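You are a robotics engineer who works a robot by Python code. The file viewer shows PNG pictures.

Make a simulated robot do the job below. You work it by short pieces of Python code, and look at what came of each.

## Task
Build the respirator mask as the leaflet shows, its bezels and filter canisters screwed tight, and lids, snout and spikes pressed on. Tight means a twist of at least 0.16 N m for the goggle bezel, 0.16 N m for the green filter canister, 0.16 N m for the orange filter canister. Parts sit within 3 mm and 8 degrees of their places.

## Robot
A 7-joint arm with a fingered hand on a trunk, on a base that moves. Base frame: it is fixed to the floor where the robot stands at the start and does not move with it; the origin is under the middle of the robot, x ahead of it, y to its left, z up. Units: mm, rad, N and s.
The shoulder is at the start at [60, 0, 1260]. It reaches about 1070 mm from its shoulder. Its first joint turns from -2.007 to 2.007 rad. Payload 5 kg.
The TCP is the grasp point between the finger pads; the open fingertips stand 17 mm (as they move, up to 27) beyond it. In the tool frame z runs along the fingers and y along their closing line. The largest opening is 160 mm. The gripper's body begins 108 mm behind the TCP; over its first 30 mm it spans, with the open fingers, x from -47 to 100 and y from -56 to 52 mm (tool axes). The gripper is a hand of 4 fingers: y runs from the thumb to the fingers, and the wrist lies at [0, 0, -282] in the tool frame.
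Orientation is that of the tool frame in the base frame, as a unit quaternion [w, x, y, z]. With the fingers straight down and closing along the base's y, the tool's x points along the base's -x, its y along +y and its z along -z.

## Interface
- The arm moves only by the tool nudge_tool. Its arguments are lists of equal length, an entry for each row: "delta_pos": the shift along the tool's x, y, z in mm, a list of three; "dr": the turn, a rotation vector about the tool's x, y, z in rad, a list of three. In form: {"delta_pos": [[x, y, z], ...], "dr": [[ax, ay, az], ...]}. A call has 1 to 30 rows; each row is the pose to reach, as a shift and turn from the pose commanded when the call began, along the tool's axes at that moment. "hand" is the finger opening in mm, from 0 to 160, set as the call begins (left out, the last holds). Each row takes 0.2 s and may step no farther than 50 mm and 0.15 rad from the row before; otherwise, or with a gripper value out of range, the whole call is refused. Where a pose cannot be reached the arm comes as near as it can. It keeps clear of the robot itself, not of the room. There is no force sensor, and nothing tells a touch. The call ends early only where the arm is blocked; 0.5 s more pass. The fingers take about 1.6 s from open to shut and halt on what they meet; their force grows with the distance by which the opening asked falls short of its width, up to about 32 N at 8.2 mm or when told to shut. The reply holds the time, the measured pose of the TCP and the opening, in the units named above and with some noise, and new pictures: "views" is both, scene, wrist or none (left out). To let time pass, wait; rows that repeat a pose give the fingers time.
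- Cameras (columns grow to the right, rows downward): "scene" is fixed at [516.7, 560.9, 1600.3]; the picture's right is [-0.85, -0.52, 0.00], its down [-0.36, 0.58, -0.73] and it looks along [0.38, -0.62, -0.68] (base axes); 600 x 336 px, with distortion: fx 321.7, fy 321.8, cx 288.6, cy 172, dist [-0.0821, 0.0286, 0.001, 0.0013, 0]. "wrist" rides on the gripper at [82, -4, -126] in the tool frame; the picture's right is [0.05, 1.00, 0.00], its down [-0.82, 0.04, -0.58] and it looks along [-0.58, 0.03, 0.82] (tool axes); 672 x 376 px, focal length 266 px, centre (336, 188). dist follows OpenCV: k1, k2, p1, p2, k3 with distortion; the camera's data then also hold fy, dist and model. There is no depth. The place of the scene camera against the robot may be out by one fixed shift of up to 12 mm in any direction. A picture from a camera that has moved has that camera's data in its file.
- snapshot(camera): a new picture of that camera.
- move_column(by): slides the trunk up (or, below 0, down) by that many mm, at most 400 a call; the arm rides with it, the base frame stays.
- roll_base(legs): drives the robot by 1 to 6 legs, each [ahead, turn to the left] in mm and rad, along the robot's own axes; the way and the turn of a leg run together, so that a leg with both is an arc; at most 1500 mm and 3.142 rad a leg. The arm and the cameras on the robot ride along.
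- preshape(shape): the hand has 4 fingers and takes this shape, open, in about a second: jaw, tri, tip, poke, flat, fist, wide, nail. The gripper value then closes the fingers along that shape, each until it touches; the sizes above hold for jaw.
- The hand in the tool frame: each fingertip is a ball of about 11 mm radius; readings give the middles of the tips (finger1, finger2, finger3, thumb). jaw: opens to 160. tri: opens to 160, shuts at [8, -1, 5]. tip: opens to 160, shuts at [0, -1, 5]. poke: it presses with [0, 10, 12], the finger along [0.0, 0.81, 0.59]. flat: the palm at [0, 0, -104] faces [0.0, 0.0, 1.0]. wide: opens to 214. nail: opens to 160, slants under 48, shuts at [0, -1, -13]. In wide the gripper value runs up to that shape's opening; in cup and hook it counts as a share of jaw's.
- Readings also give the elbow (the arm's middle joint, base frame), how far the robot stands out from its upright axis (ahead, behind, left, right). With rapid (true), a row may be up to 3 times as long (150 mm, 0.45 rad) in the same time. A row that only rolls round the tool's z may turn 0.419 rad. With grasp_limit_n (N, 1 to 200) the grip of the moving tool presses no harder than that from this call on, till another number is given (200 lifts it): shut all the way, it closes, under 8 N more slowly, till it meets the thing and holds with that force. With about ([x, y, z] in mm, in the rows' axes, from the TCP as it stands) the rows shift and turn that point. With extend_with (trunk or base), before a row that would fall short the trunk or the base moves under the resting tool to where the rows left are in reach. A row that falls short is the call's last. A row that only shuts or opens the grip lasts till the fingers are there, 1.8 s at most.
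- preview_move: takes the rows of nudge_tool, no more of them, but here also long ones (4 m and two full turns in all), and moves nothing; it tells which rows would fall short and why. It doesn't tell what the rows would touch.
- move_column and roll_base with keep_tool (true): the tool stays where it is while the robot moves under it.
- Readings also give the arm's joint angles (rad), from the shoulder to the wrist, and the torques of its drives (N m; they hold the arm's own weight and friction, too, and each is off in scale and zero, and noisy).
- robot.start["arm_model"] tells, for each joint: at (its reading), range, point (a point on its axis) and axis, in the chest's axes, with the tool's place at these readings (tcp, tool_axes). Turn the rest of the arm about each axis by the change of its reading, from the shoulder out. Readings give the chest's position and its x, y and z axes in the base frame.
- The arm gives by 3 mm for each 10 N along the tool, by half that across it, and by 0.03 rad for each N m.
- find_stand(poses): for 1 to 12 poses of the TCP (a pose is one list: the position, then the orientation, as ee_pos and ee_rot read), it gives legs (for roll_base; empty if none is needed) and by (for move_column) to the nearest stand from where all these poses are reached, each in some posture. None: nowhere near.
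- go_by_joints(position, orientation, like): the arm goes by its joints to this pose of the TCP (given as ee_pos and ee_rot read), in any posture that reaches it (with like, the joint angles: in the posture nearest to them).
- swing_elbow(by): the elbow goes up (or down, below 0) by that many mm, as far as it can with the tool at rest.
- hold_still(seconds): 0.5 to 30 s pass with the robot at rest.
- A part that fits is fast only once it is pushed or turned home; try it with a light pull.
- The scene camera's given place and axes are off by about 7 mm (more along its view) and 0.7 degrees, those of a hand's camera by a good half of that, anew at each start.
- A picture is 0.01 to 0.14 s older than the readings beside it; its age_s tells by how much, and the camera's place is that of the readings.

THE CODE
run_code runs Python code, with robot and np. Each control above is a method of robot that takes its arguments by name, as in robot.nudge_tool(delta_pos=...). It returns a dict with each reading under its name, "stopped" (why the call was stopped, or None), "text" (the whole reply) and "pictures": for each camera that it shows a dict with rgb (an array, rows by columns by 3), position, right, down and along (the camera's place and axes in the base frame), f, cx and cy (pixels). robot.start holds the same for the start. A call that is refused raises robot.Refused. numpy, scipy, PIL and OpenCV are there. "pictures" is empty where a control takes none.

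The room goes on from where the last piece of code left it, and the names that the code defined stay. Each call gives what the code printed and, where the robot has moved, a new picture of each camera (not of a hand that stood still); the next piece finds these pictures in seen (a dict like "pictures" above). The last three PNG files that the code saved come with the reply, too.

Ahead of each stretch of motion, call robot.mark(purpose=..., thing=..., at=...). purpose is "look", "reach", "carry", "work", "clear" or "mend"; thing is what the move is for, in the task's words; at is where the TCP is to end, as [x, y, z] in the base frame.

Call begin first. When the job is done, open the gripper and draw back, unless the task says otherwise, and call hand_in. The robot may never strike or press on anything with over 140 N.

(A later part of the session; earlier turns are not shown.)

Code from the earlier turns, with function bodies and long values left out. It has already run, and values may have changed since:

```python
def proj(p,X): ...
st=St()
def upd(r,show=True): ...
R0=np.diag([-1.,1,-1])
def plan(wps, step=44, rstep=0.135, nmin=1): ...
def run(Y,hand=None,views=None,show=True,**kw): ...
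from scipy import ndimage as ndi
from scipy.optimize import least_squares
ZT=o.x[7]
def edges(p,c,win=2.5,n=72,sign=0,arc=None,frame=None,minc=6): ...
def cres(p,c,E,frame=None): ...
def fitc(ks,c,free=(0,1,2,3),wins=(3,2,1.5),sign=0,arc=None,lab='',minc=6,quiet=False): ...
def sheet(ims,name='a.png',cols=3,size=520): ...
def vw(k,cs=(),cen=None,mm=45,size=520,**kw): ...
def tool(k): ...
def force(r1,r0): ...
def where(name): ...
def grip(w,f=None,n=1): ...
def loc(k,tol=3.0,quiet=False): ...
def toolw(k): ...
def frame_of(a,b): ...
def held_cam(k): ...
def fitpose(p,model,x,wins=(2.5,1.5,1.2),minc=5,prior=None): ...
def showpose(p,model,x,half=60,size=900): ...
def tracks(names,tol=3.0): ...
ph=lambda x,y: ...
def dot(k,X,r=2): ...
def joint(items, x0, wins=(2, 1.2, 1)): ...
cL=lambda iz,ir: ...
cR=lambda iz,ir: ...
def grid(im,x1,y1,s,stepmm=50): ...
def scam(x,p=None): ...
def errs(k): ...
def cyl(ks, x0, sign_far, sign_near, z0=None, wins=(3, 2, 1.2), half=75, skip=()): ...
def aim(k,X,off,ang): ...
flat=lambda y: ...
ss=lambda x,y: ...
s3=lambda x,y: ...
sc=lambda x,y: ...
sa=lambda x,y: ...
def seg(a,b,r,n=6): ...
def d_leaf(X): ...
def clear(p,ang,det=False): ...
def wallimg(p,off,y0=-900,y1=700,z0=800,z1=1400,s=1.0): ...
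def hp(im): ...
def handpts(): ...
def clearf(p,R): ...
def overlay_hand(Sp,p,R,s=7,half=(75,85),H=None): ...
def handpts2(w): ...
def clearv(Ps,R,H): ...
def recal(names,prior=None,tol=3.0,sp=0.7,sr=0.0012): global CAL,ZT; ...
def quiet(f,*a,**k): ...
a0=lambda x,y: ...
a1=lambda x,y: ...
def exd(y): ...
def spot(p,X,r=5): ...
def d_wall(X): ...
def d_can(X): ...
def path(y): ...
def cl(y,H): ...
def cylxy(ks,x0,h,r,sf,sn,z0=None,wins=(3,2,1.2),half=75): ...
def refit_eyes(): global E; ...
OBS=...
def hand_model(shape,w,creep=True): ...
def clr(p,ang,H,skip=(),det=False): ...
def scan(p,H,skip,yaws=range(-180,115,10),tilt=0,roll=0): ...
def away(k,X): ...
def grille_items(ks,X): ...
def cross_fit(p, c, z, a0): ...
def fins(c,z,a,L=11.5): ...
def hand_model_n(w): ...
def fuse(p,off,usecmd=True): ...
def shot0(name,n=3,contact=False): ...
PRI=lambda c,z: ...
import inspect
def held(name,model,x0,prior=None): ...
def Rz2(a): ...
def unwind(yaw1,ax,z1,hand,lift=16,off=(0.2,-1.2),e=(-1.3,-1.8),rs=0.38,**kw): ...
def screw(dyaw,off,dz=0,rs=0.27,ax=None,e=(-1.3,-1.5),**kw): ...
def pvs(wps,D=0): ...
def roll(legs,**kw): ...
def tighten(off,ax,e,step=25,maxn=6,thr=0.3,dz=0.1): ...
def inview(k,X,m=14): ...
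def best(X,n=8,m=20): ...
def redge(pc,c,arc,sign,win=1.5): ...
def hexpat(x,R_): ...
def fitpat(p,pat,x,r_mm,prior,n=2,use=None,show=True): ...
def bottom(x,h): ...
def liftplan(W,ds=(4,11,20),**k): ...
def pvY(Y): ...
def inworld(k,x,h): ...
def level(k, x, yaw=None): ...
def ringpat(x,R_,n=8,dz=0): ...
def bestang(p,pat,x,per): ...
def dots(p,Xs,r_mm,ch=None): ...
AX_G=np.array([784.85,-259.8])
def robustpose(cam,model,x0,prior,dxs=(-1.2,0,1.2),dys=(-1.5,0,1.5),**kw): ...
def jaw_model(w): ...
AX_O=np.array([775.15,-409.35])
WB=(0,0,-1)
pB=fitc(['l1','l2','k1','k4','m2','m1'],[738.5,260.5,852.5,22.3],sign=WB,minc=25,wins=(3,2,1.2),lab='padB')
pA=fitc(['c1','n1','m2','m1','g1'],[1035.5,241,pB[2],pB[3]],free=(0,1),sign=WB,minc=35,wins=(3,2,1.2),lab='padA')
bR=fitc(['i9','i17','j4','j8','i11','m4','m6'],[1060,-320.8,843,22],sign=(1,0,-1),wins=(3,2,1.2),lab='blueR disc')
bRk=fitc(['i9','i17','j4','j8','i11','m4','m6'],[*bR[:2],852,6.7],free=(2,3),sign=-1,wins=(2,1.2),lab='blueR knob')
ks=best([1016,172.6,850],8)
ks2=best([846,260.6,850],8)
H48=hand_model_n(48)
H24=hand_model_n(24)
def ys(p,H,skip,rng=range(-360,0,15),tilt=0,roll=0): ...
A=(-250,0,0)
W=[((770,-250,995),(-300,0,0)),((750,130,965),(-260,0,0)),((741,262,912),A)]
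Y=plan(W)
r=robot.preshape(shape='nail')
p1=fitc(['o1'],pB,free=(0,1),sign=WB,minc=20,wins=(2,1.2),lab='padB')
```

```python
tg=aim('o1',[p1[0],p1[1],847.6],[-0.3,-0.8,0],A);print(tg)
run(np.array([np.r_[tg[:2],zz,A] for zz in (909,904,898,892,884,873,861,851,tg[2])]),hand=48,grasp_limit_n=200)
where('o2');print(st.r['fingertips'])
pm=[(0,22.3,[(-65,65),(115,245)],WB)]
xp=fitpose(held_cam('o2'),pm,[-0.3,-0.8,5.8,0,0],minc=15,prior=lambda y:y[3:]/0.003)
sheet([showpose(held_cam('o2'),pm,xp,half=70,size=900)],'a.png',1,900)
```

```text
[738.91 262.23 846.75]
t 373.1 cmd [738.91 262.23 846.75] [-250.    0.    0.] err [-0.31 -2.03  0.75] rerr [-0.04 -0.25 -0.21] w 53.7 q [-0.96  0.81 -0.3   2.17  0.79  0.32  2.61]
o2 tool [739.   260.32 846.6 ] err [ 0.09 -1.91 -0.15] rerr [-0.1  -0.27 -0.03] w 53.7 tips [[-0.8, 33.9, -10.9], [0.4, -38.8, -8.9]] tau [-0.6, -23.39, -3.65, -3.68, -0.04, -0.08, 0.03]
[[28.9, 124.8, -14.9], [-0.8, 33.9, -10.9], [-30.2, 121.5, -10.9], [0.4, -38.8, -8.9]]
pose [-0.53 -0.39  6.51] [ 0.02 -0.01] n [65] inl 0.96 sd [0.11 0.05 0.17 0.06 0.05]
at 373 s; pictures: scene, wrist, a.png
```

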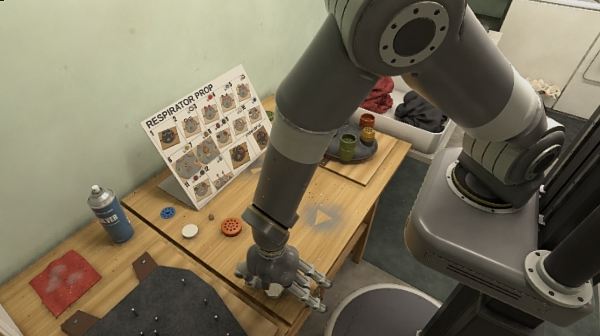

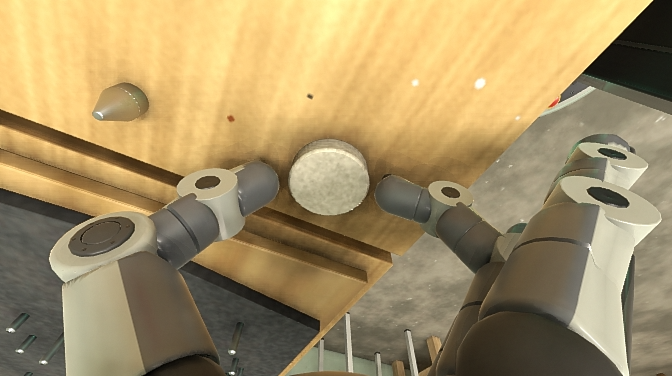

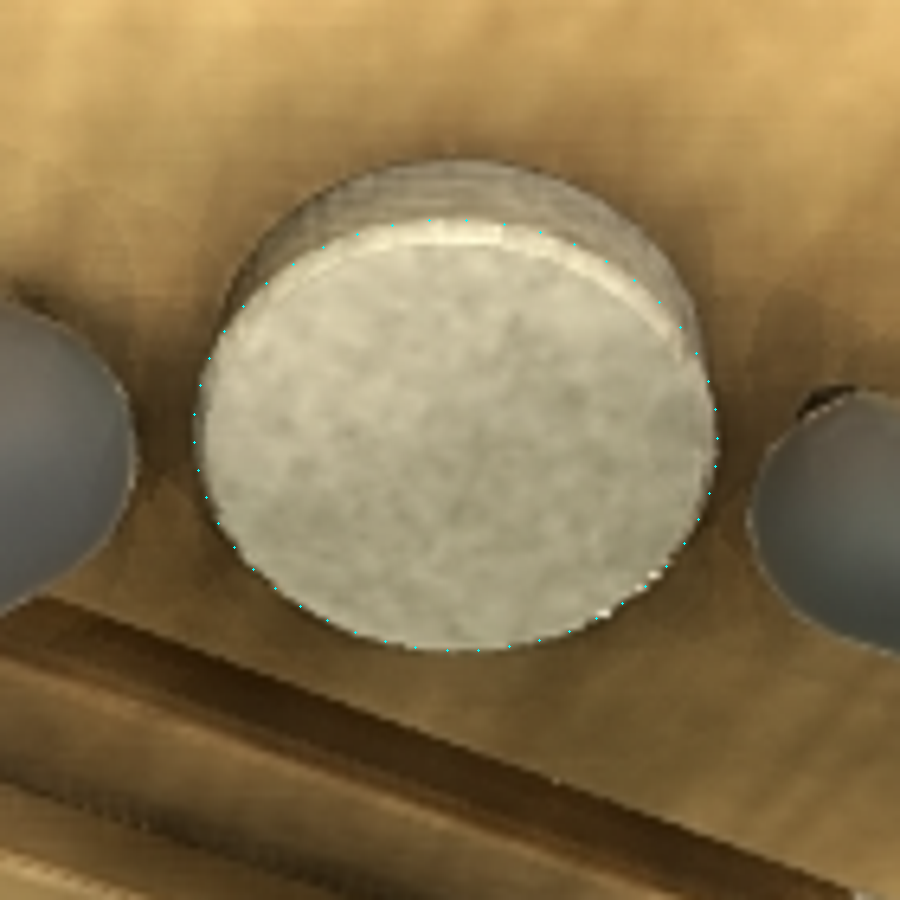

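```python
grip(0,5,n=3);shot0('o3');print(st.r['fingertips'])
xp=robustpose(held_cam('o3'),pm,xp,lambda y:y[3:]/0.1,minc=15)
assert 32<st.w<48
robot.mark(purpose='carry',thing='white filter pad',at=[775,-409,945])
p0=st.cp.copy()
run([np.r_[p0+[0,0,d],A] for d in (4,12,20,30,42)])
where('o4');print(st.r['fingertips'])
xp=robustpose(held_cam('o4'),pm,xp+[0,0,-1,0,0],lambda y:y[3:]/0.1,minc=15)
sheet([showpose(held_cam('o3'),pm,xp,half=70,size=800),showpose(held_cam('o4'),pm,xp,half=70,size=800)],'a.png',2,800)
```

```text
grip t 374.8 w 33.7 tips [[0.1, 26.9, -12.1], [0.2, -31.6, -13.7]]
[[29.8, 106.9, -2.2], [0.1, 26.9, -12.1], [-29.9, 109.7, -2.9], [0.2, -31.6, -13.7]]
pose [ 0.26 -1.4   4.5 ] [ 0.5  -1.14] n [63] inl 0.91 sd [0.36 0.06 0.57 0.35 0.54]
t 376.4 cmd [738.91 262.23 888.75] [-250.    0.    0.] err [-1.31 -2.93  0.85] rerr [-0.19  0.13 -0.21] w 32.9 q [-1.05  0.72 -0.41  2.2   0.69  0.43  2.65]
o4 tool [738.17 259.69 890.03] err [-0.74 -2.54  1.29] rerr [-0.08  0.11 -0.03] w 32.9 tips [[-0.3, 26.6, -10.9], [0.2, -31.2, -14.6]] tau [-0.98, -21.36, -4.26, -4.73, -0.2, 0.17, 0.03]
[[29.7, 100.9, 1.1], [-0.3, 26.6, -10.9], [-29.6, 103.7, 1.4], [0.2, -31.2, -14.6]]
pose [-0.93 -0.44  5.36] [-2.58 -0.27] n [58] inl 0.87 sd [0.4  0.07 0.64 0.41 0.59]
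at 376 s; pictures: scene, wrist, a.png
```

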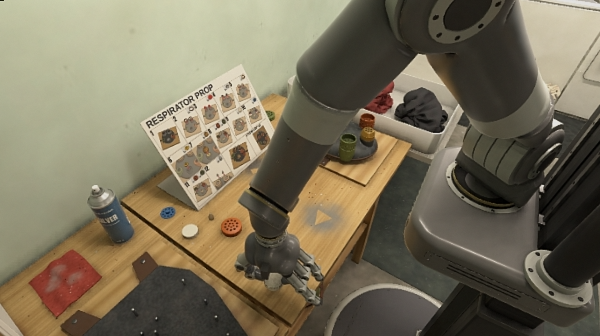

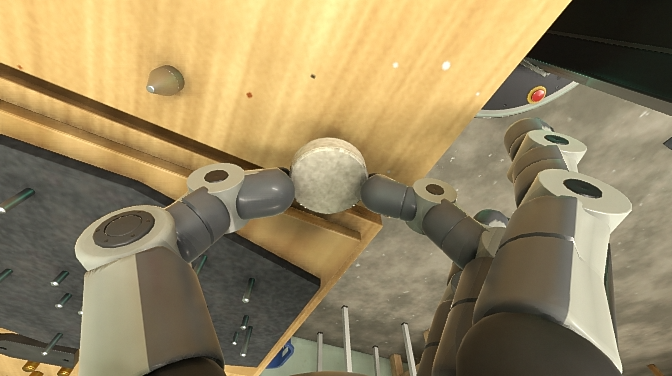

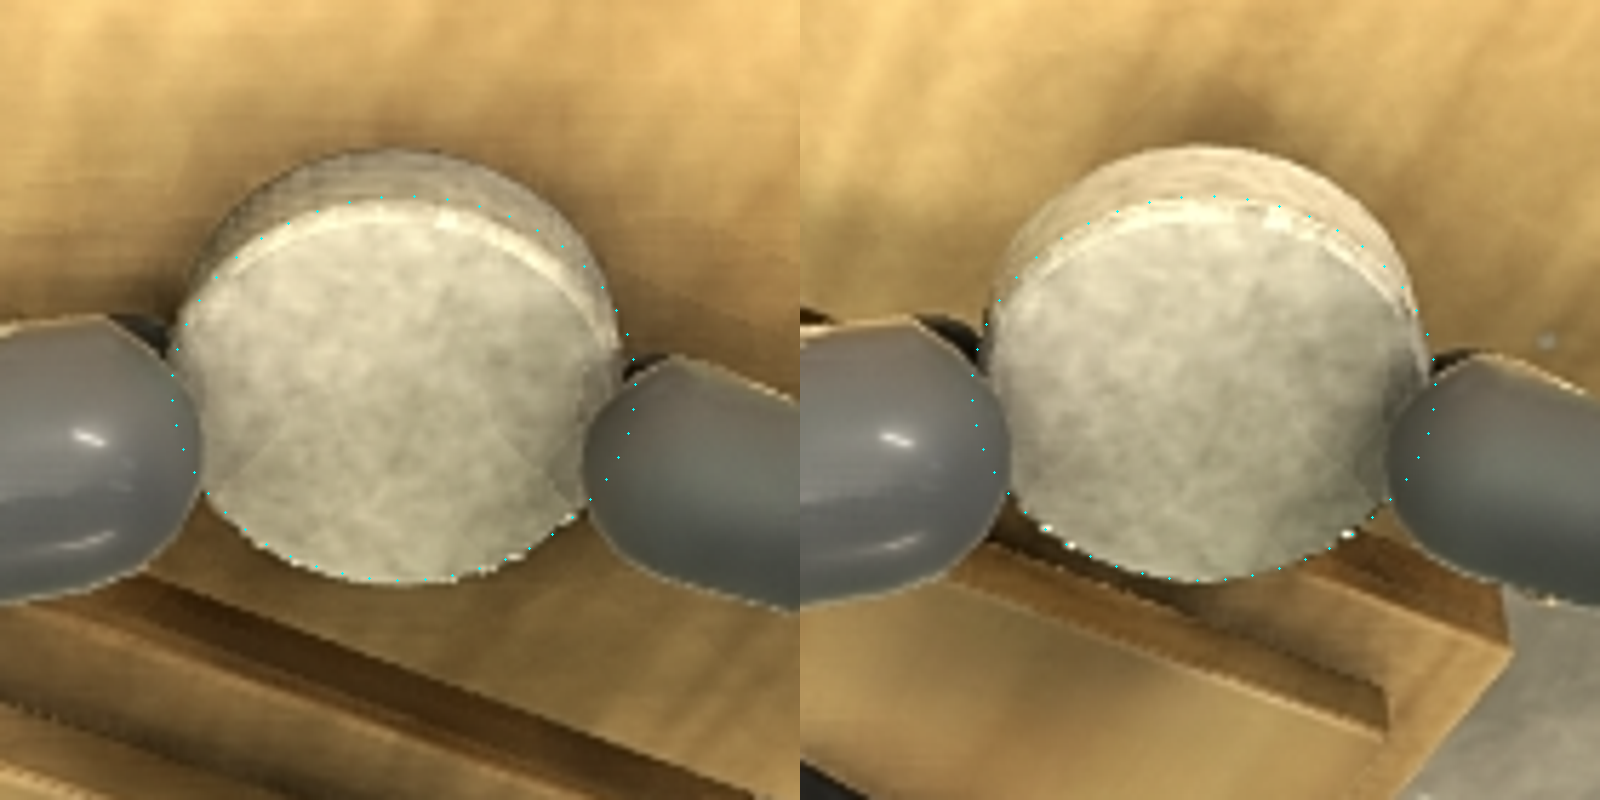

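```python
pc2=held_cam('o2');x2=np.array([-0.53,-0.39,6.51]);HP_=12.9
def calr(pc,x,dz,r,arc,sign,win=1.5):
    E=edges(pc,np.array([x[0],x[1],x[2]+dz,r]),win,n=90,sign=sign,arc=arc,minc=4)
    o=least_squares(lambda y:cres(pc,np.array([x[0],x[1],x[2]+dz,y[0]]),E),[r],loss='cauchy',f_scale=0.3);print(o.x,len(E),np.median(abs(o.fun)).round(2));return o.x[0]
ra=calr(pc2,x2,-0.4,22.3,[(-55,55)],WB);rb=calr(pc2,x2,-12.2,22.3,[(120,240)],WB);rc=calr(pc2,x2,-1.0,22.3,[(125,235)],WB)
pm=[(-0.4,ra,[(-52,52)],WB),(-12.2,rb,[(120,240)],WB)]
xp=robustpose(held_cam('o4'),pm,[-0.7,-0.5,5,0,0],lambda y:y[3:]/0.1,minc=10)
A=(-215,0,0);ob=bottom(xp,HP_)
pxy=AX_O-Rz2(A[0])@ob[:2]-np.array([-0.8,-2.2])
W=[((745,110,955),(-246,0,0)),((762,-250,988),(-225,0,0)),((pxy[0]-1,pxy[1]+12,978),(-216,0,0)),((pxy[0],pxy[1],960),A)]
Y=plan(W,step=40);print(min((clr(y[:3],y[3:],hand_model_n(33),skip=('canO','studO','padB')) for y in Y)));assert pvY(Y)
run(Y)
where('o5');loc('o5');print(st.r['fingertips'])
xp=robustpose(held_cam('o5'),pm,xp,lambda y:y[3:]/0.1,minc=10);inworld('o5',xp,HP_)
a=away('o5',AX_O)+180
c5=fitc(['o5'],[*AX_O,946.7,23.25],free=(0,1),arc=[(a-55,a+55)],wins=(1.5,1.2),lab='rim')
sheet([showpose(held_cam('o5'),pm,xp,half=70,size=800),vw('o5',[[*AX_O,946.7,23.25],[*AX_O,946.7,25.6]],cen=[*AX_O,950],mm=36,size=800)],'a.png',2,800)
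```

```text
[22.63] 28 0.12
code11:36: RuntimeWarning: invalid value encountered in divide
  uv=proj(p,circ(c,th,frame));t=proj(p,circ(c,th+0.01,frame))-uv;t/=np.linalg.norm(t,axis=1)[:,None]
[21.56] 22 0.17
[21.91] 28 0.16
pose [-1.15 -0.42  6.22] [-2.68  1.55] n [26, 30] inl 0.91 sd [0.19 0.12 0.48 0.76 0.77]
(30.3, 'f1-snout_c')
19 every row is in reach
t 380.9 cmd [ 774.13 -407.13  960.  ] [-215.    0.    0.] err [-1.43 -1.67  1.3 ] rerr [-0.03 -0.11 -0.17] w 32.9 q [ 0.52  0.73 -0.43  1.81  0.24  0.81  0.77]
o5 tool [ 773.8  -408.97  960.9 ] err [-0.33 -1.84  0.9 ] rerr [-0.02 -0.07 -0.04] w 32.9 tips [[-0.3, 26.6, -10.9], [0.2, -31.2, -14.6]] tau [-0.95, -26.25, -4.92, -8.08, -0.06, -0.15, 0.05]
loc o5 9 [ 0.04  0.01 -0.01] [-0.23  0.11  0.2 ] med 0.13
[[29.7, 100.9, 1.1], [-0.3, 26.6, -10.9], [-29.6, 103.7, 1.4], [0.2, -31.2, -14.6]]
pose [-2.06 -0.71  7.2 ] [-2.14  1.81] n [25, 30] inl 0.93 sd [0.16 0.11 0.41 0.67 0.7 ]
top [ 775.63 -409.37  968.36] bottom [ 776.25 -409.21  955.47] lean deg [-2.77 -0.73]
rim [ 775.   -409.28  946.7    23.25] n [22] inl 0.91 med 0.07
at 381 s; pictures: scene, wrist, a.png
```

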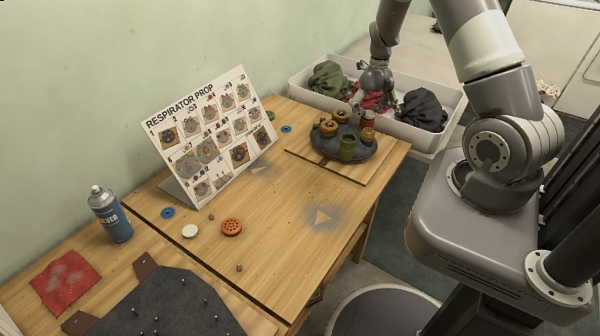

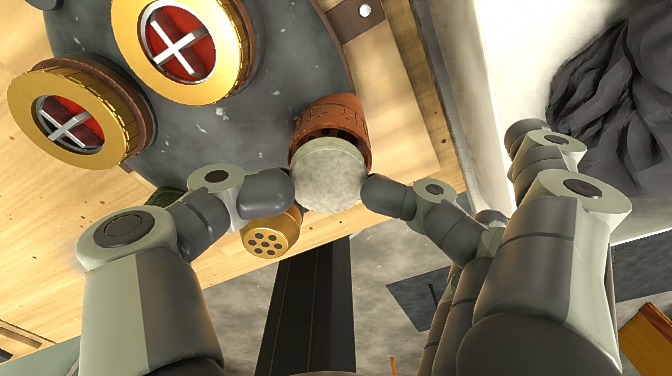

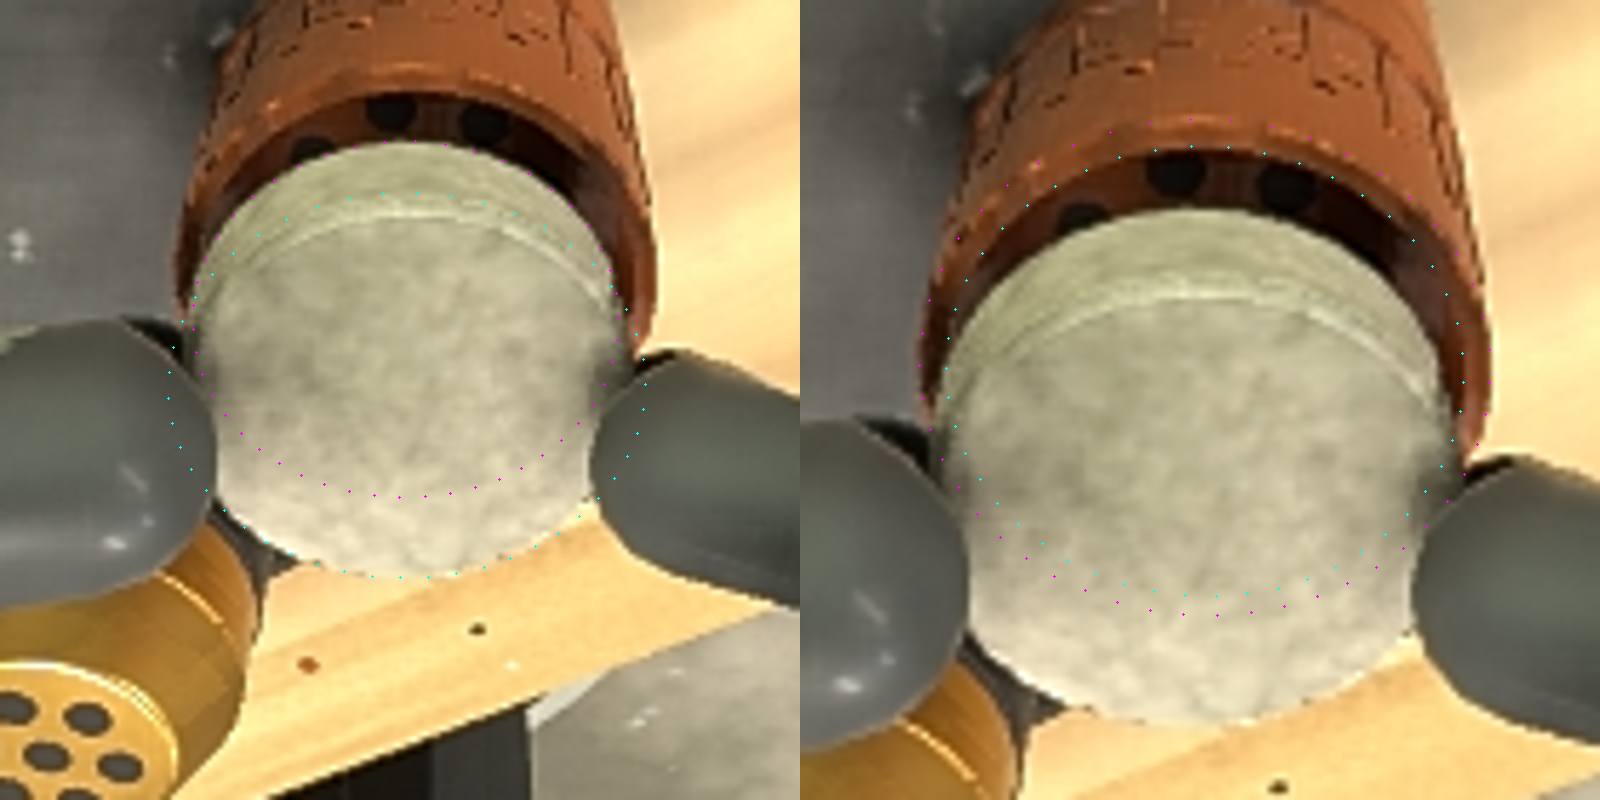

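```python
def texalign(kref,xref,k,x0,R_=18.5,ylim=15,prior=None,show=True):
    pr,pk=held_cam(kref),held_cam(k)
    def prep(p):
        g=np.log(p['rgb'].astype(float).mean(2)+5);return ndi.gaussian_filter(g,0.5)
    gr,gk=prep(pr),prep(pk)
    u=np.arange(-R_,R_+.01,0.5);U,W_=np.meshgrid(u,u,indexing='ij');m=(np.hypot(U,W_)<=R_)&(abs(W_)<ylim)
    def samp(g,p,x):
        a=np.radians(x[5]);L=np.stack([U*np.cos(a)-W_*np.sin(a),U*np.sin(a)+W_*np.cos(a),0*U],-1).reshape(-1,3)
        uv=proj(p,x[:3]+L@frame_of(x[3],x[4]).T);I=ndi.map_coordinates(g,uv[:,::-1].T,order=3,prefilter=False).reshape(U.shape)
        lo=ndi.gaussian_filter(I*m,3.5)/(ndi.gaussian_filter(m*1.,3.5)+1e-9);h=(I-lo)[m];return h/h.std()
    gr=ndi.spline_filter(gr);gk=ndi.spline_filter(gk)
    T=samp(gr,pr,np.r_[xref[:3],0,0,0] if len(xref)<6 else xref)
    best=None
    for a0 in (-4,0,4):
        o=least_squares(lambda y:np.r_[(samp(gk,pk,y)-T)/1.2,prior(y) if prior else []],np.r_[x0[:5],a0],x_scale=[1,1,1,.02,.02,1],diff_step=None)
        if best is None or o.cost<best.cost: best=o
    o=best;x=o.x;nc=np.mean(samp(gk,pk,x)*T)
    if show: print(k,'tex',x[:3],np.degrees(x[3:5]),x[5].round(2),'ncc',nc.round(3),'sd',np.sqrt(np.diag(np.linalg.pinv(o.jac.T@o.jac)))[:5]*[1,1,1,57,57])
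    return x
print(tool('o2')[0],tool('o3')[0])
for k,x0 in (('o3',[0.2,-1.4,4.6,0,0]),('o4',[-0.7,-0.5,5,-0.04,0]),('o5',[-0.9,-0.6,5,-0.04,0])):
    xt=texalign('o2',x2,k,np.array(x0,float))
inworld('o5',xt,HP_)
```

```text
[739.   260.32 846.6 ] [739.9  260.42 847.37]
o3 tex [-0.15 -1.42  5.16] [-0.46 -0.25] -0.32 ncc 0.899 sd [0.16 0.02 0.23 0.22 0.22]
o4 tex [-0.1  -0.45  4.35] [-3.03 -0.35] -0.42 ncc 0.874 sd [0.17 0.02 0.25 0.22 0.23]
o5 tex [-0.44 -0.43  4.33] [-3.87 -0.21] -0.38 ncc 0.881 sd [0.16 0.02 0.24 0.22 0.22]
top [ 774.14 -408.67  965.48] bottom [ 774.62 -407.93  952.61] lean deg [-2.11 -3.3 ]
at 381 s; pictures: none, as the robot has not moved
```

```python
A=level('o5',xt);ob=bottom(xt,HP_);tg=aim('o5',[775.05,-409.3,939.5],ob,A);print(A,tg)
r0_=st.r
run(np.array([np.r_[tg+[0,0,d],A] for d in (12,9,5,0)]))
print(force(st.r,r0_)[0]);where('o6');loc('o6',quiet=True);print(st.r['fingertips'])
xt=texalign('o2',x2,'o6',xt);inworld('o6',xt,HP_)
sheet([vw('o6',[[*AX_O,946.7,23.25]],cen=[*AX_O,946],mm=36,size=800)],'a.png',1,800)
```

```text
(np.float64(-215.0), np.float64(-0.1723989178849568), np.float64(3.9152212522366696)) [ 774.88 -408.01  946.96]
t 382.8 cmd [ 774.88 -408.01  946.96] [-215.     -0.17    3.92] err [-0.58 -2.29  2.04] rerr [ 0.29  0.16 -0.17] w 32.9 q [ 0.45  0.76 -0.46  1.82  0.23  0.74  0.84]
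[-0.18 -0.21 -0.09]
o6 tool [ 774.75 -409.49  948.51] err [-0.13 -1.48  1.55] rerr [ 0.19 -0.06 -0.02] w 32.9 tips [[-0.3, 26.6, -10.9], [0.2, -31.2, -14.6]] tau [-0.84, -26.25, -5.1, -7.95, -0.09, -0.2, 0.05]
[[30.2, 101.4, 1.6], [-0.3, 26.6, -10.9], [-29.6, 103.7, 1.4], [0.2, -31.2, -14.6]]
o6 tex [-0.38 -0.43  4.24] [-3.95 -0.36] -0.39 ncc 0.837 sd [0.17 0.02 0.25 0.23 0.23]
top [ 775.35 -409.21  952.89] bottom [ 775.33 -409.13  939.99] lean deg [ 0.08 -0.35]
at 383 s; pictures: scene, wrist, a.png
```

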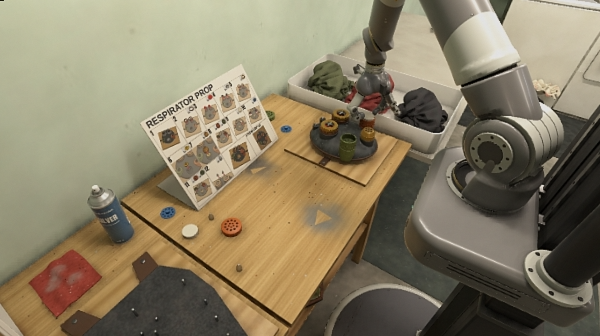

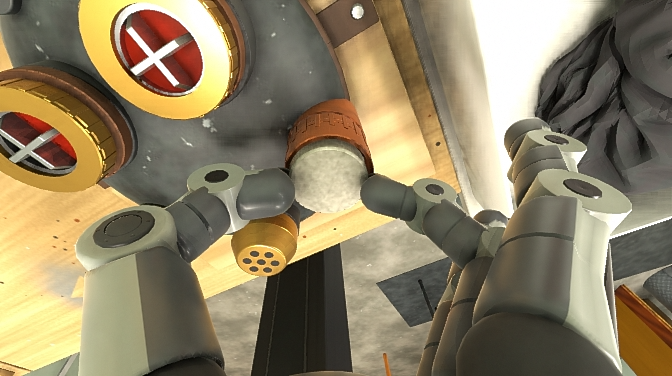

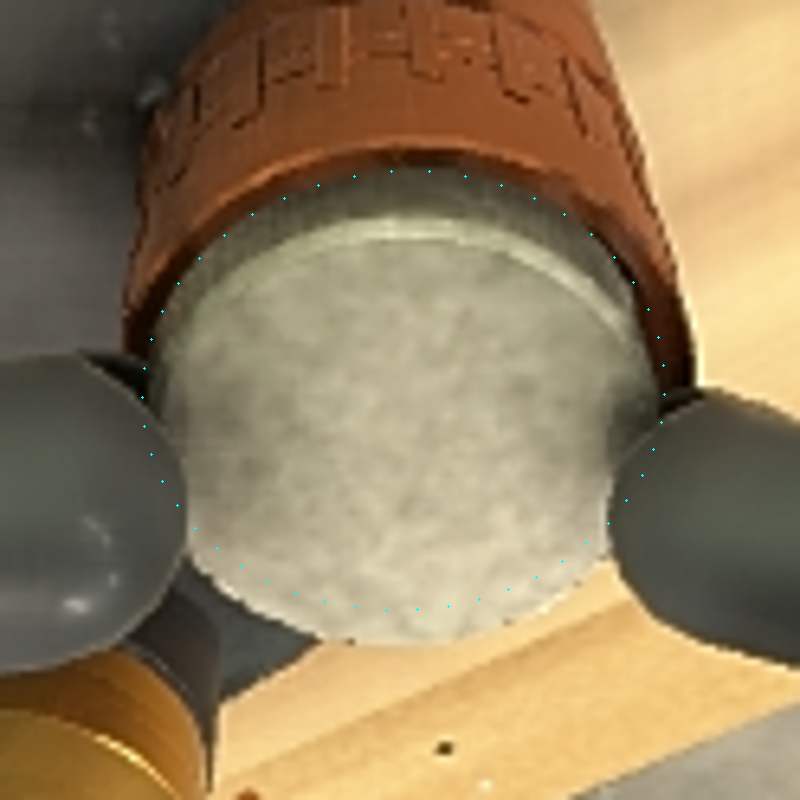

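```python
robot.mark(purpose='clear',thing='white filter pad',at=[775,-408,975])
p0=st.cp.copy()
run([np.r_[p0+[0,0,d],A[0],A[1],A[2]*f_] for d,f_ in ((-1.5,1),(-1.5,1),(2,1),(14,0.6),(30,0))],hand=45,grasp_limit_n=200)
where('o7');loc('o7',quiet=True)
sheet([vw('o7',[[*AX_O,946.7,23.25],[*AX_O,941.6,22.3]],cen=[*AX_O,944],mm=34,size=800)],'a.png',1,800)
a=away('o7',AX_O)
fitc(['o7'],[*AX_O,941.6,22.3],free=(2,),arc=[(a-50,a+50)],sign=WB,wins=(2.5,1.5),lab='pad far edge')
H48=hand_model_n(48)
for y in range(-286,-264,3): print(y,clr((1034.1,241,847),(y,0,0),H48,skip=('padA','padB'),det=14))
```

```text
t 384.2 cmd [ 774.88 -408.01  976.96] [-215.     -0.17    0.  ] err [-0.58 -0.49  0.54] rerr [-0.12  0.21 -0.02] w 45.9 q [ 0.52  0.7  -0.42  1.81  0.19  0.83  0.8 ]
o7 tool [ 774.15 -408.73  977.54] err [-0.73 -0.73  0.57] rerr [-0.28  0.12 -0.07] w 45.9 tips [[-0.2, 32.8, -10.5], [0.4, -35.4, -14.0]] tau [0.24, -25.17, -4.52, -9.02, -0.16, -0.01, -0.04]
pad far edge [ 775.15 -409.35  942.64   22.3 ] n [20] inl 0.65 med 0.2
-286 {'f3-board2': -1.5}
-283 {'f3-board2': 3.6}
-280 {'f3-board2': 9.3}
-277 {}
-274 {'f1-lidO': 11.8}
-271 {'f1-lidO': 6.4}
-268 {'f1-lidO': 1.0}
-265 {'f1-lidO': -4.3}
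at 384 s; pictures: scene, wrist, a.png
```

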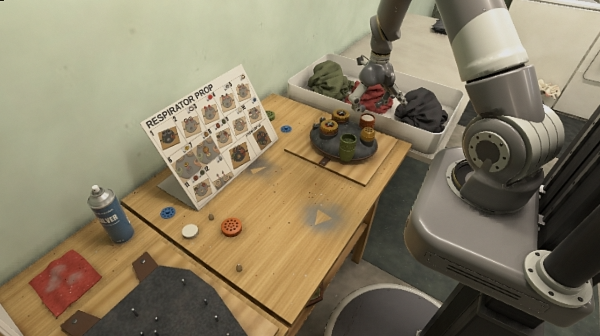

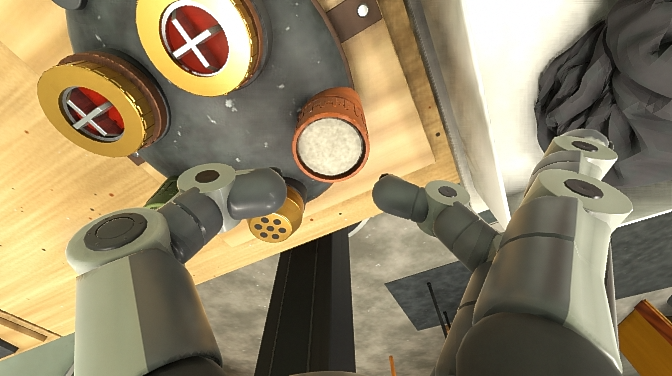

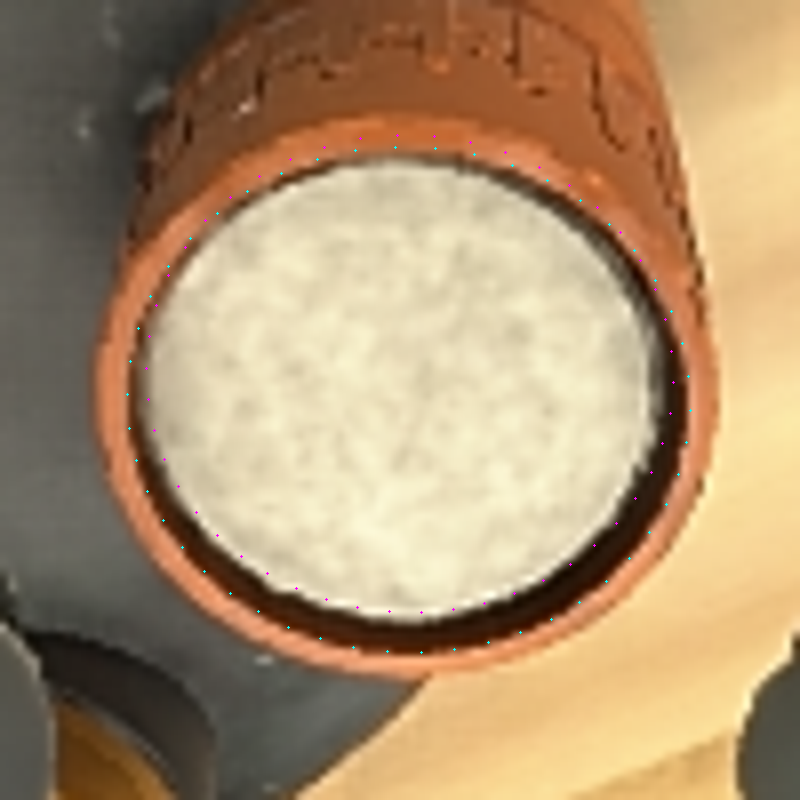

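```python
tp,tR=toolw('o7');x0=np.r_[R0@tR.T@(np.array([*AX_O,942])-tp),0,0]+[0.5,-0.8,0,0,0];print(x0)
xt=texalign('o2',x2,'o7',x0,R_=18,ylim=18);inworld('o7',xt,HP_)
```

```text
[ -1.25  -0.72 -36.16   0.     0.  ]
o7 tex [ -0.61  -0.64 -37.99] [-0.51 -0.4 ] -0.43 ncc 0.872 sd [0.14 0.02 0.28 0.29 0.29]
top [ 774.63 -408.11  940.17] bottom [ 774.62 -408.04  927.27] lean deg [ 0.02 -0.35]
at 384 s; pictures: none, as the robot has not moved
```

```python
OBS.pop('padB',None)
robot.mark(purpose='reach',thing='second white filter pad',at=[1034,241,848])
A=(-277,0,0)
W=[((810,-270,992),(-228,0,0)),((950,100,965),(-266,0,0)),((1030,240,915),(-276,0,0)),((1034,243,895),A)]
Y=plan(W);print(min((clr(y[:3],y[3:],H48) for y in Y)));ok=pvY(np.vstack([Y,np.r_[1034,243,847,A]]))
if ok:
    run(Y,hand=48)
    where('p1');loc('p1');print(st.r['fingertips'])
    p1=fitc(['p1'],pA,free=(0,1),sign=WB,minc=20,wins=(2,1.2),lab='padA')
    sheet([vw('p1',[p1,[*p1[:2],ZT,p1[3]]],mm=34,size=700)],'a.png',1,700)
```

```text
(30.5, 'f1-snout_c')
19 every row is in reach
t 388.3 cmd [1034.  243.  895.] [-277.    0.    0.] err [-0.4 -1.3  0.9] rerr [-0.24  0.1  -0.13] w 48.6 q [-0.78  1.17 -0.69  1.3   0.5   1.12  2.89]
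p1 tool [1033.91  241.16  895.51] err [-0.09 -1.84  0.51] rerr [-0.16  0.03 -0.21] w 48.6 tips [[-0.6, 35.1, -11.8], [0.3, -35.8, -14.2]] tau [-0.94, -31.68, -8.12, -7.78, -0.04, 0.08, -0.03]
loc p1 7 [-0.01 -0.01  0.05] [ 0.47 -0.23 -0.18] med 0.39
[[30.1, 122.1, -13.0], [-0.6, 35.1, -11.8], [-29.8, 125.3, -14.2], [0.3, -35.8, -14.2]]
padA [1034.21  240.98  853.4    22.33] n [72] inl 0.94 med 0.1
at 388 s; pictures: scene, wrist, a.png
```

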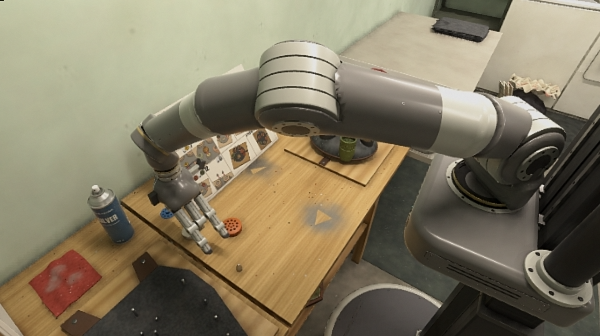

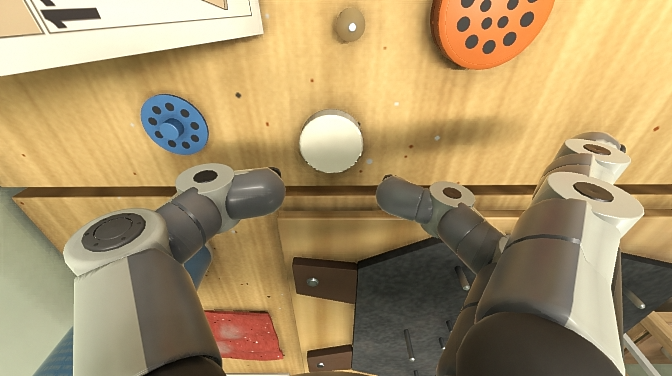

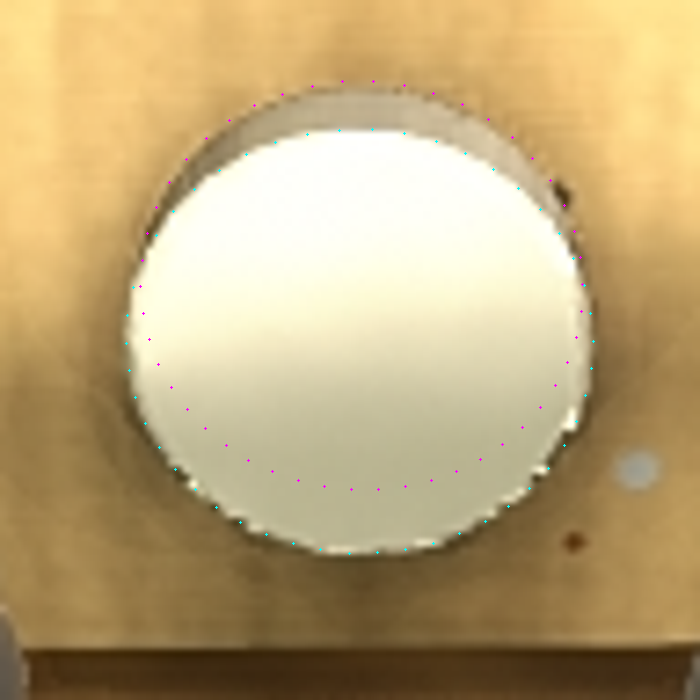

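```python
tg=aim('p1',[p1[0],p1[1],846.8],[-0.3,-0.8,0],A);print(tg)
run(np.array([np.r_[tg+[0,0,d],A] for d in (38,22,8,0)]))
where('p2');loc('p2');print(st.r['fingertips'])
pm0=[(0,22.3,[(-65,65),(115,245)],WB)]
xp=fitpose(held_cam('p2'),pm0,[-0.3,-0.8,6.4,0,0],minc=15,prior=lambda y:y[3:]/0.003)
sheet([showpose(held_cam('p2'),pm0,xp,half=70,size=900)],'a.png',1,900)
```

```text
[1033.12  243.45  846.48]
t 389.5 cmd [1033.12  243.45  846.48] [-277.    0.    0.] err [ 0.98 -2.05  0.52] rerr [-0.16  0.01 -0.13] w 48.6 q [-0.76  1.25 -0.66  1.26  0.55  1.06  2.9 ]
p2 tool [1034.28  240.95  846.66] err [ 1.16 -2.5   0.17] rerr [-0.14 -0.01 -0.12] w 48.6 tips [[-0.6, 35.1, -11.8], [0.3, -35.8, -14.2]] tau [-0.43, -31.99, -8.0, -7.76, -0.06, 0.12, -0.05]
loc p2 3 [0.01 0.   0.03] [-0.16  0.16  0.16] med 0.3
[[30.1, 122.1, -13.0], [-0.6, 35.1, -11.8], [-29.8, 125.3, -14.2], [0.3, -35.8, -14.2]]
pose [-0.44 -0.2   7.04] [ 0.01 -0.01] n [66] inl 0.93 sd [0.12 0.05 0.18 0.05 0.05]
at 389 s; pictures: scene, wrist, a.png
```

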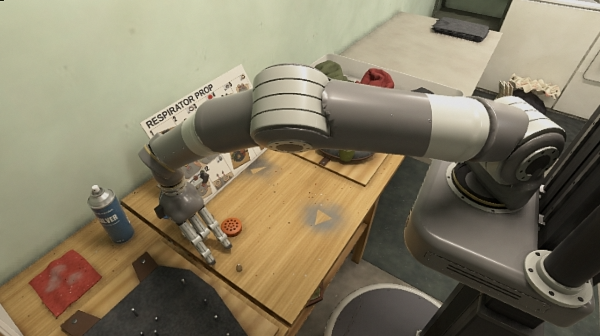

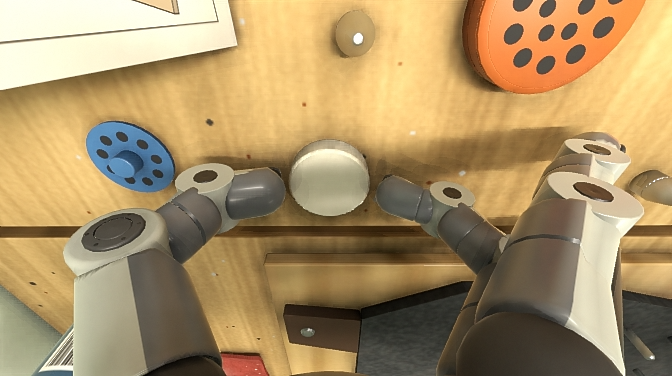

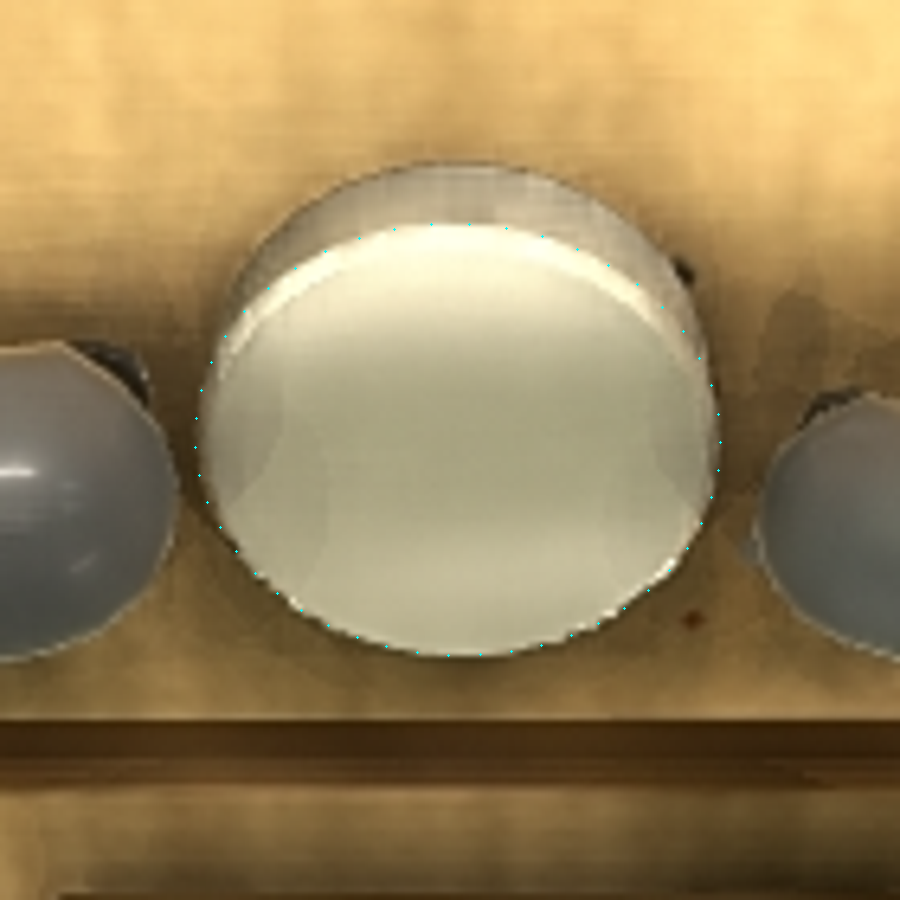

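```python
x2b=xp[:3].copy()
grip(0,5,n=3);shot0('p3');print(st.r['fingertips'],tool('p3')[0])
assert 30<st.w<40
robot.mark(purpose='carry',thing='second white filter pad',at=[785,-260,947])
p0=st.cp.copy()
run([np.r_[p0+[0,0,d],A] for d in (4,12,20,30,42)])
where('p4');print(st.r['fingertips'])
PZ=lambda y:np.r_[y[3:]/0.1,(y[2]-4.35)/0.3]
for k in('o4','p4'): xp=robustpose(held_cam(k),pm,[-0.3,-0.5,4.4,0,0],PZ,minc=10)
sheet([showpose(held_cam('o4'),[],np.r_[-0.3,-0.5,4.4,0,0],half=70,size=800),showpose(held_cam('p4'),pm,xp,half=70,size=800)],'a.png',2,800)
```

```text
grip t 391.2 w 34.8 tips [[-0.1, 26.7, -11.1], [-0.6, -31.4, -13.3]]
[[30.5, 108.6, -3.5], [-0.1, 26.7, -11.1], [-30.2, 106.8, -1.8], [-0.6, -31.4, -13.3]] [1033.37  241.39  847.66]
t 392.7 cmd [1033.12  243.45  888.48] [-277.    0.    0.] err [-2.72 -2.75  0.52] rerr [-0.01 -0.16  0.11] w 33.4 q [-0.78  1.18 -0.69  1.3   0.51  1.1   2.88]
p4 tool [1031.85  241.    888.76] err [-1.27 -2.46  0.28] rerr [ 0.01 -0.04 -0.05] w 33.4 tips [[-0.3, 27.8, -11.2], [0.2, -29.6, -12.4]] tau [-0.29, -31.2, -8.55, -8.0, -0.18, 0.15, 0.05]
[[29.1, 100.8, 1.1], [-0.3, 27.8, -11.2], [-30.4, 99.6, 2.5], [0.2, -29.6, -12.4]]
pose [-1.07 -0.41  6.  ] [-2.73  1.21] n [26, 30] inl 0.88 sd [0.19 0.13 0.5  0.8  0.8 ]
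pose [-1.44  0.55  6.39] [-0.75  1.13] n [25, 30] inl 0.93 sd [0.21 0.11 0.55 0.67 0.89]
at 393 s; pictures: scene, wrist, a.png
```

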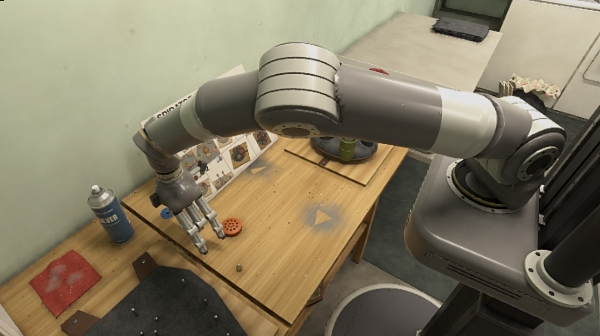

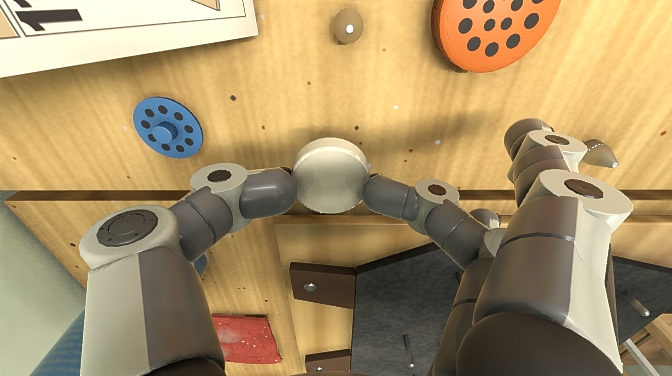

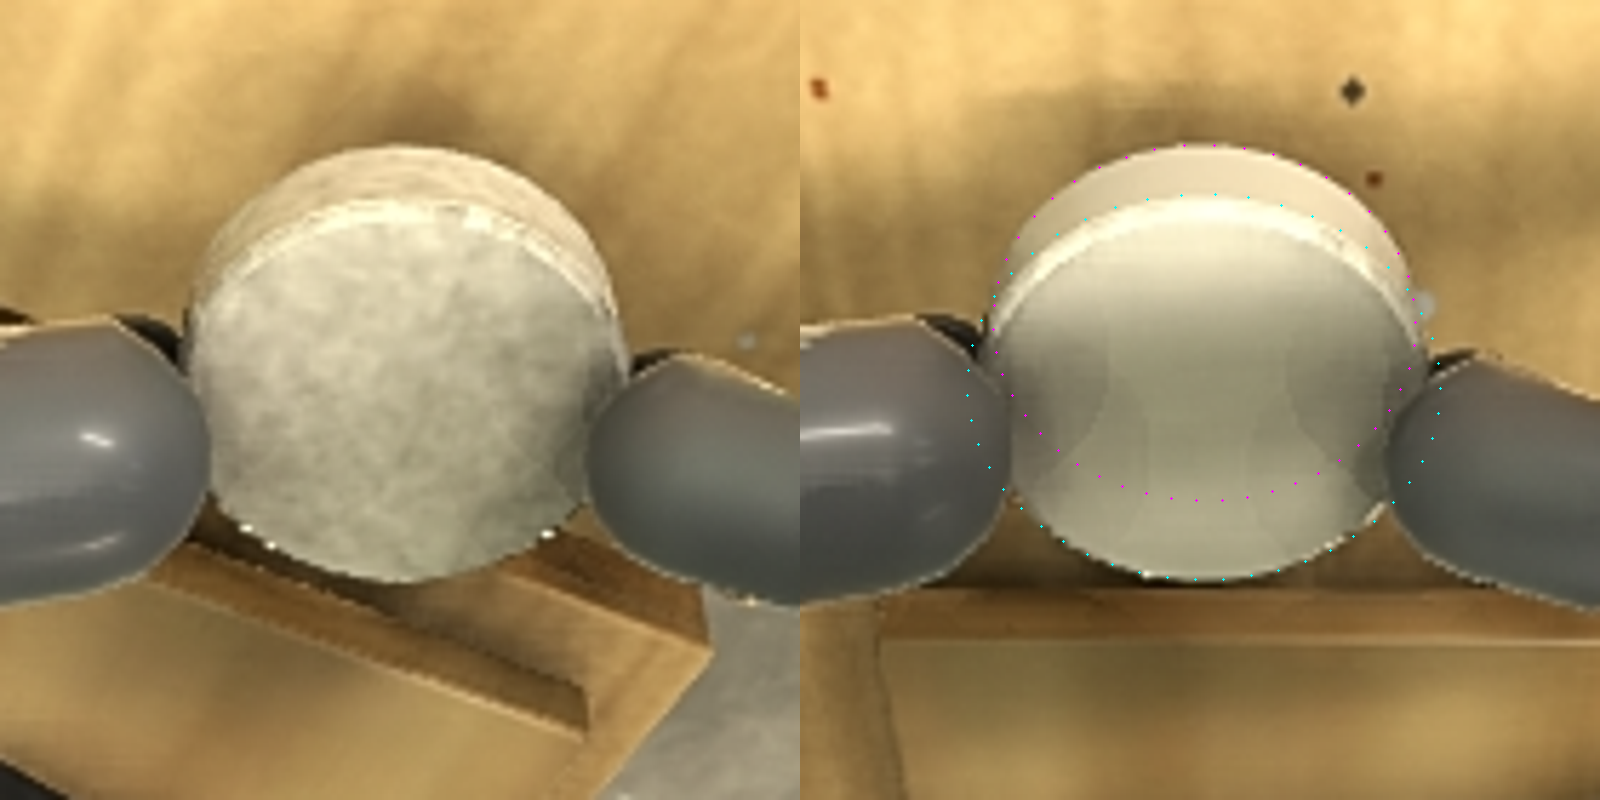

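```python
xt=np.array([-0.45,0.5,4.6,np.radians(-1.2),np.radians(-0.3)]);A=(-255,0,0);ob=bottom(xt,HP_)
pxy=AX_G-Rz2(A[0])@ob[:2]-np.array([-0.6,-2.0])
W=[((975,190,935),(-275,0,0)),((840,-70,985),(-262,0,0)),((pxy[0]+2,pxy[1]+14,978),(-256,0,0)),((pxy[0],pxy[1],959),A)]
Y=plan(W,step=40);print(min((clr(y[:3],y[3:],hand_model_n(33),skip=('canG','studG','padA')) for y in Y)));assert pvY(Y)
run(Y)
where('p5');loc('p5');print(st.r['fingertips'])
PZ=lambda y:np.r_[y[3]/0.1,(y[4]+0.005)/0.002,(y[2]-4.5)/0.01]
for k in('o4','o5','p4','p5'): xp=robustpose(held_cam(k),pm,[-0.3,0,4.5,0,-0.005],PZ,minc=10,dxs=(0,))
inworld('p5',xp,HP_)
a=away('p5',AX_G)+180
c5=fitc(['p5'],[*AX_G,946.8,23.25],free=(0,1),arc=[(a-55,a+55)],wins=(1.5,1.2),lab='rim')
sheet([showpose(held_cam('p5'),pm,xp,half=70,size=800),vw('p5',[[*AX_G,946.8,23.25],[*AX_G,946.8,25.6]],cen=[*AX_G,950],mm=36,size=800)],'a.png',2,800)
```

```text
(25.8, 'f1-snout_a')
16 every row is in reach
t 396.3 cmd [ 785.57 -257.37  959.  ] [-255.    0.    0.] err [-1.37 -1.33  0.5 ] rerr [0.07 0.09 0.11] w 33.4 q [ 0.04  0.65 -0.65  2.12  0.52  0.7   1.5 ]
p5 tool [ 784.61 -258.96  959.53] err [-0.96 -1.59  0.53] rerr [-0.14  0.08  0.02] w 33.4 tips [[-0.3, 27.8, -11.2], [0.2, -29.6, -12.4]] tau [-0.91, -20.92, -5.76, -6.46, -0.03, -0.05, 0.03]
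loc p5 19 [ 0.12  0.01 -0.05] [ 0.71 -0.07  0.24] med 0.32
[[29.1, 100.8, 1.1], [-0.3, 27.8, -11.2], [-30.4, 99.6, 2.5], [0.2, -29.6, -12.4]]
pose [-0.41 -0.34  4.5 ] [-3.44 -0.29] n [26, 30] inl 0.85 sd [0.04 0.18 0.   0.85 0.04]
pose [-0.93 -0.52  4.5 ] [-5.74 -0.29] n [18, 30] inl 0.75 sd [0.06 0.19 0.   1.11 0.03]
pose [-0.56  0.56  4.5 ] [-0.32 -0.3 ] n [26, 30] inl 0.75 sd [0.05 0.2  0.   0.91 0.04]
pose [-1.04  0.24  4.5 ] [ 3.06 -0.28] n [22, 30] inl 0.75 sd [0.05 0.14 0.   0.82 0.03]
top [ 785.42 -259.81  964.44] bottom [ 784.72 -259.93  951.56] lean deg [3.11 0.53]
rim [ 784.53 -259.69  946.8    23.25] n [22] inl 1.0 med 0.06
at 396 s; pictures: scene, wrist, a.png
```

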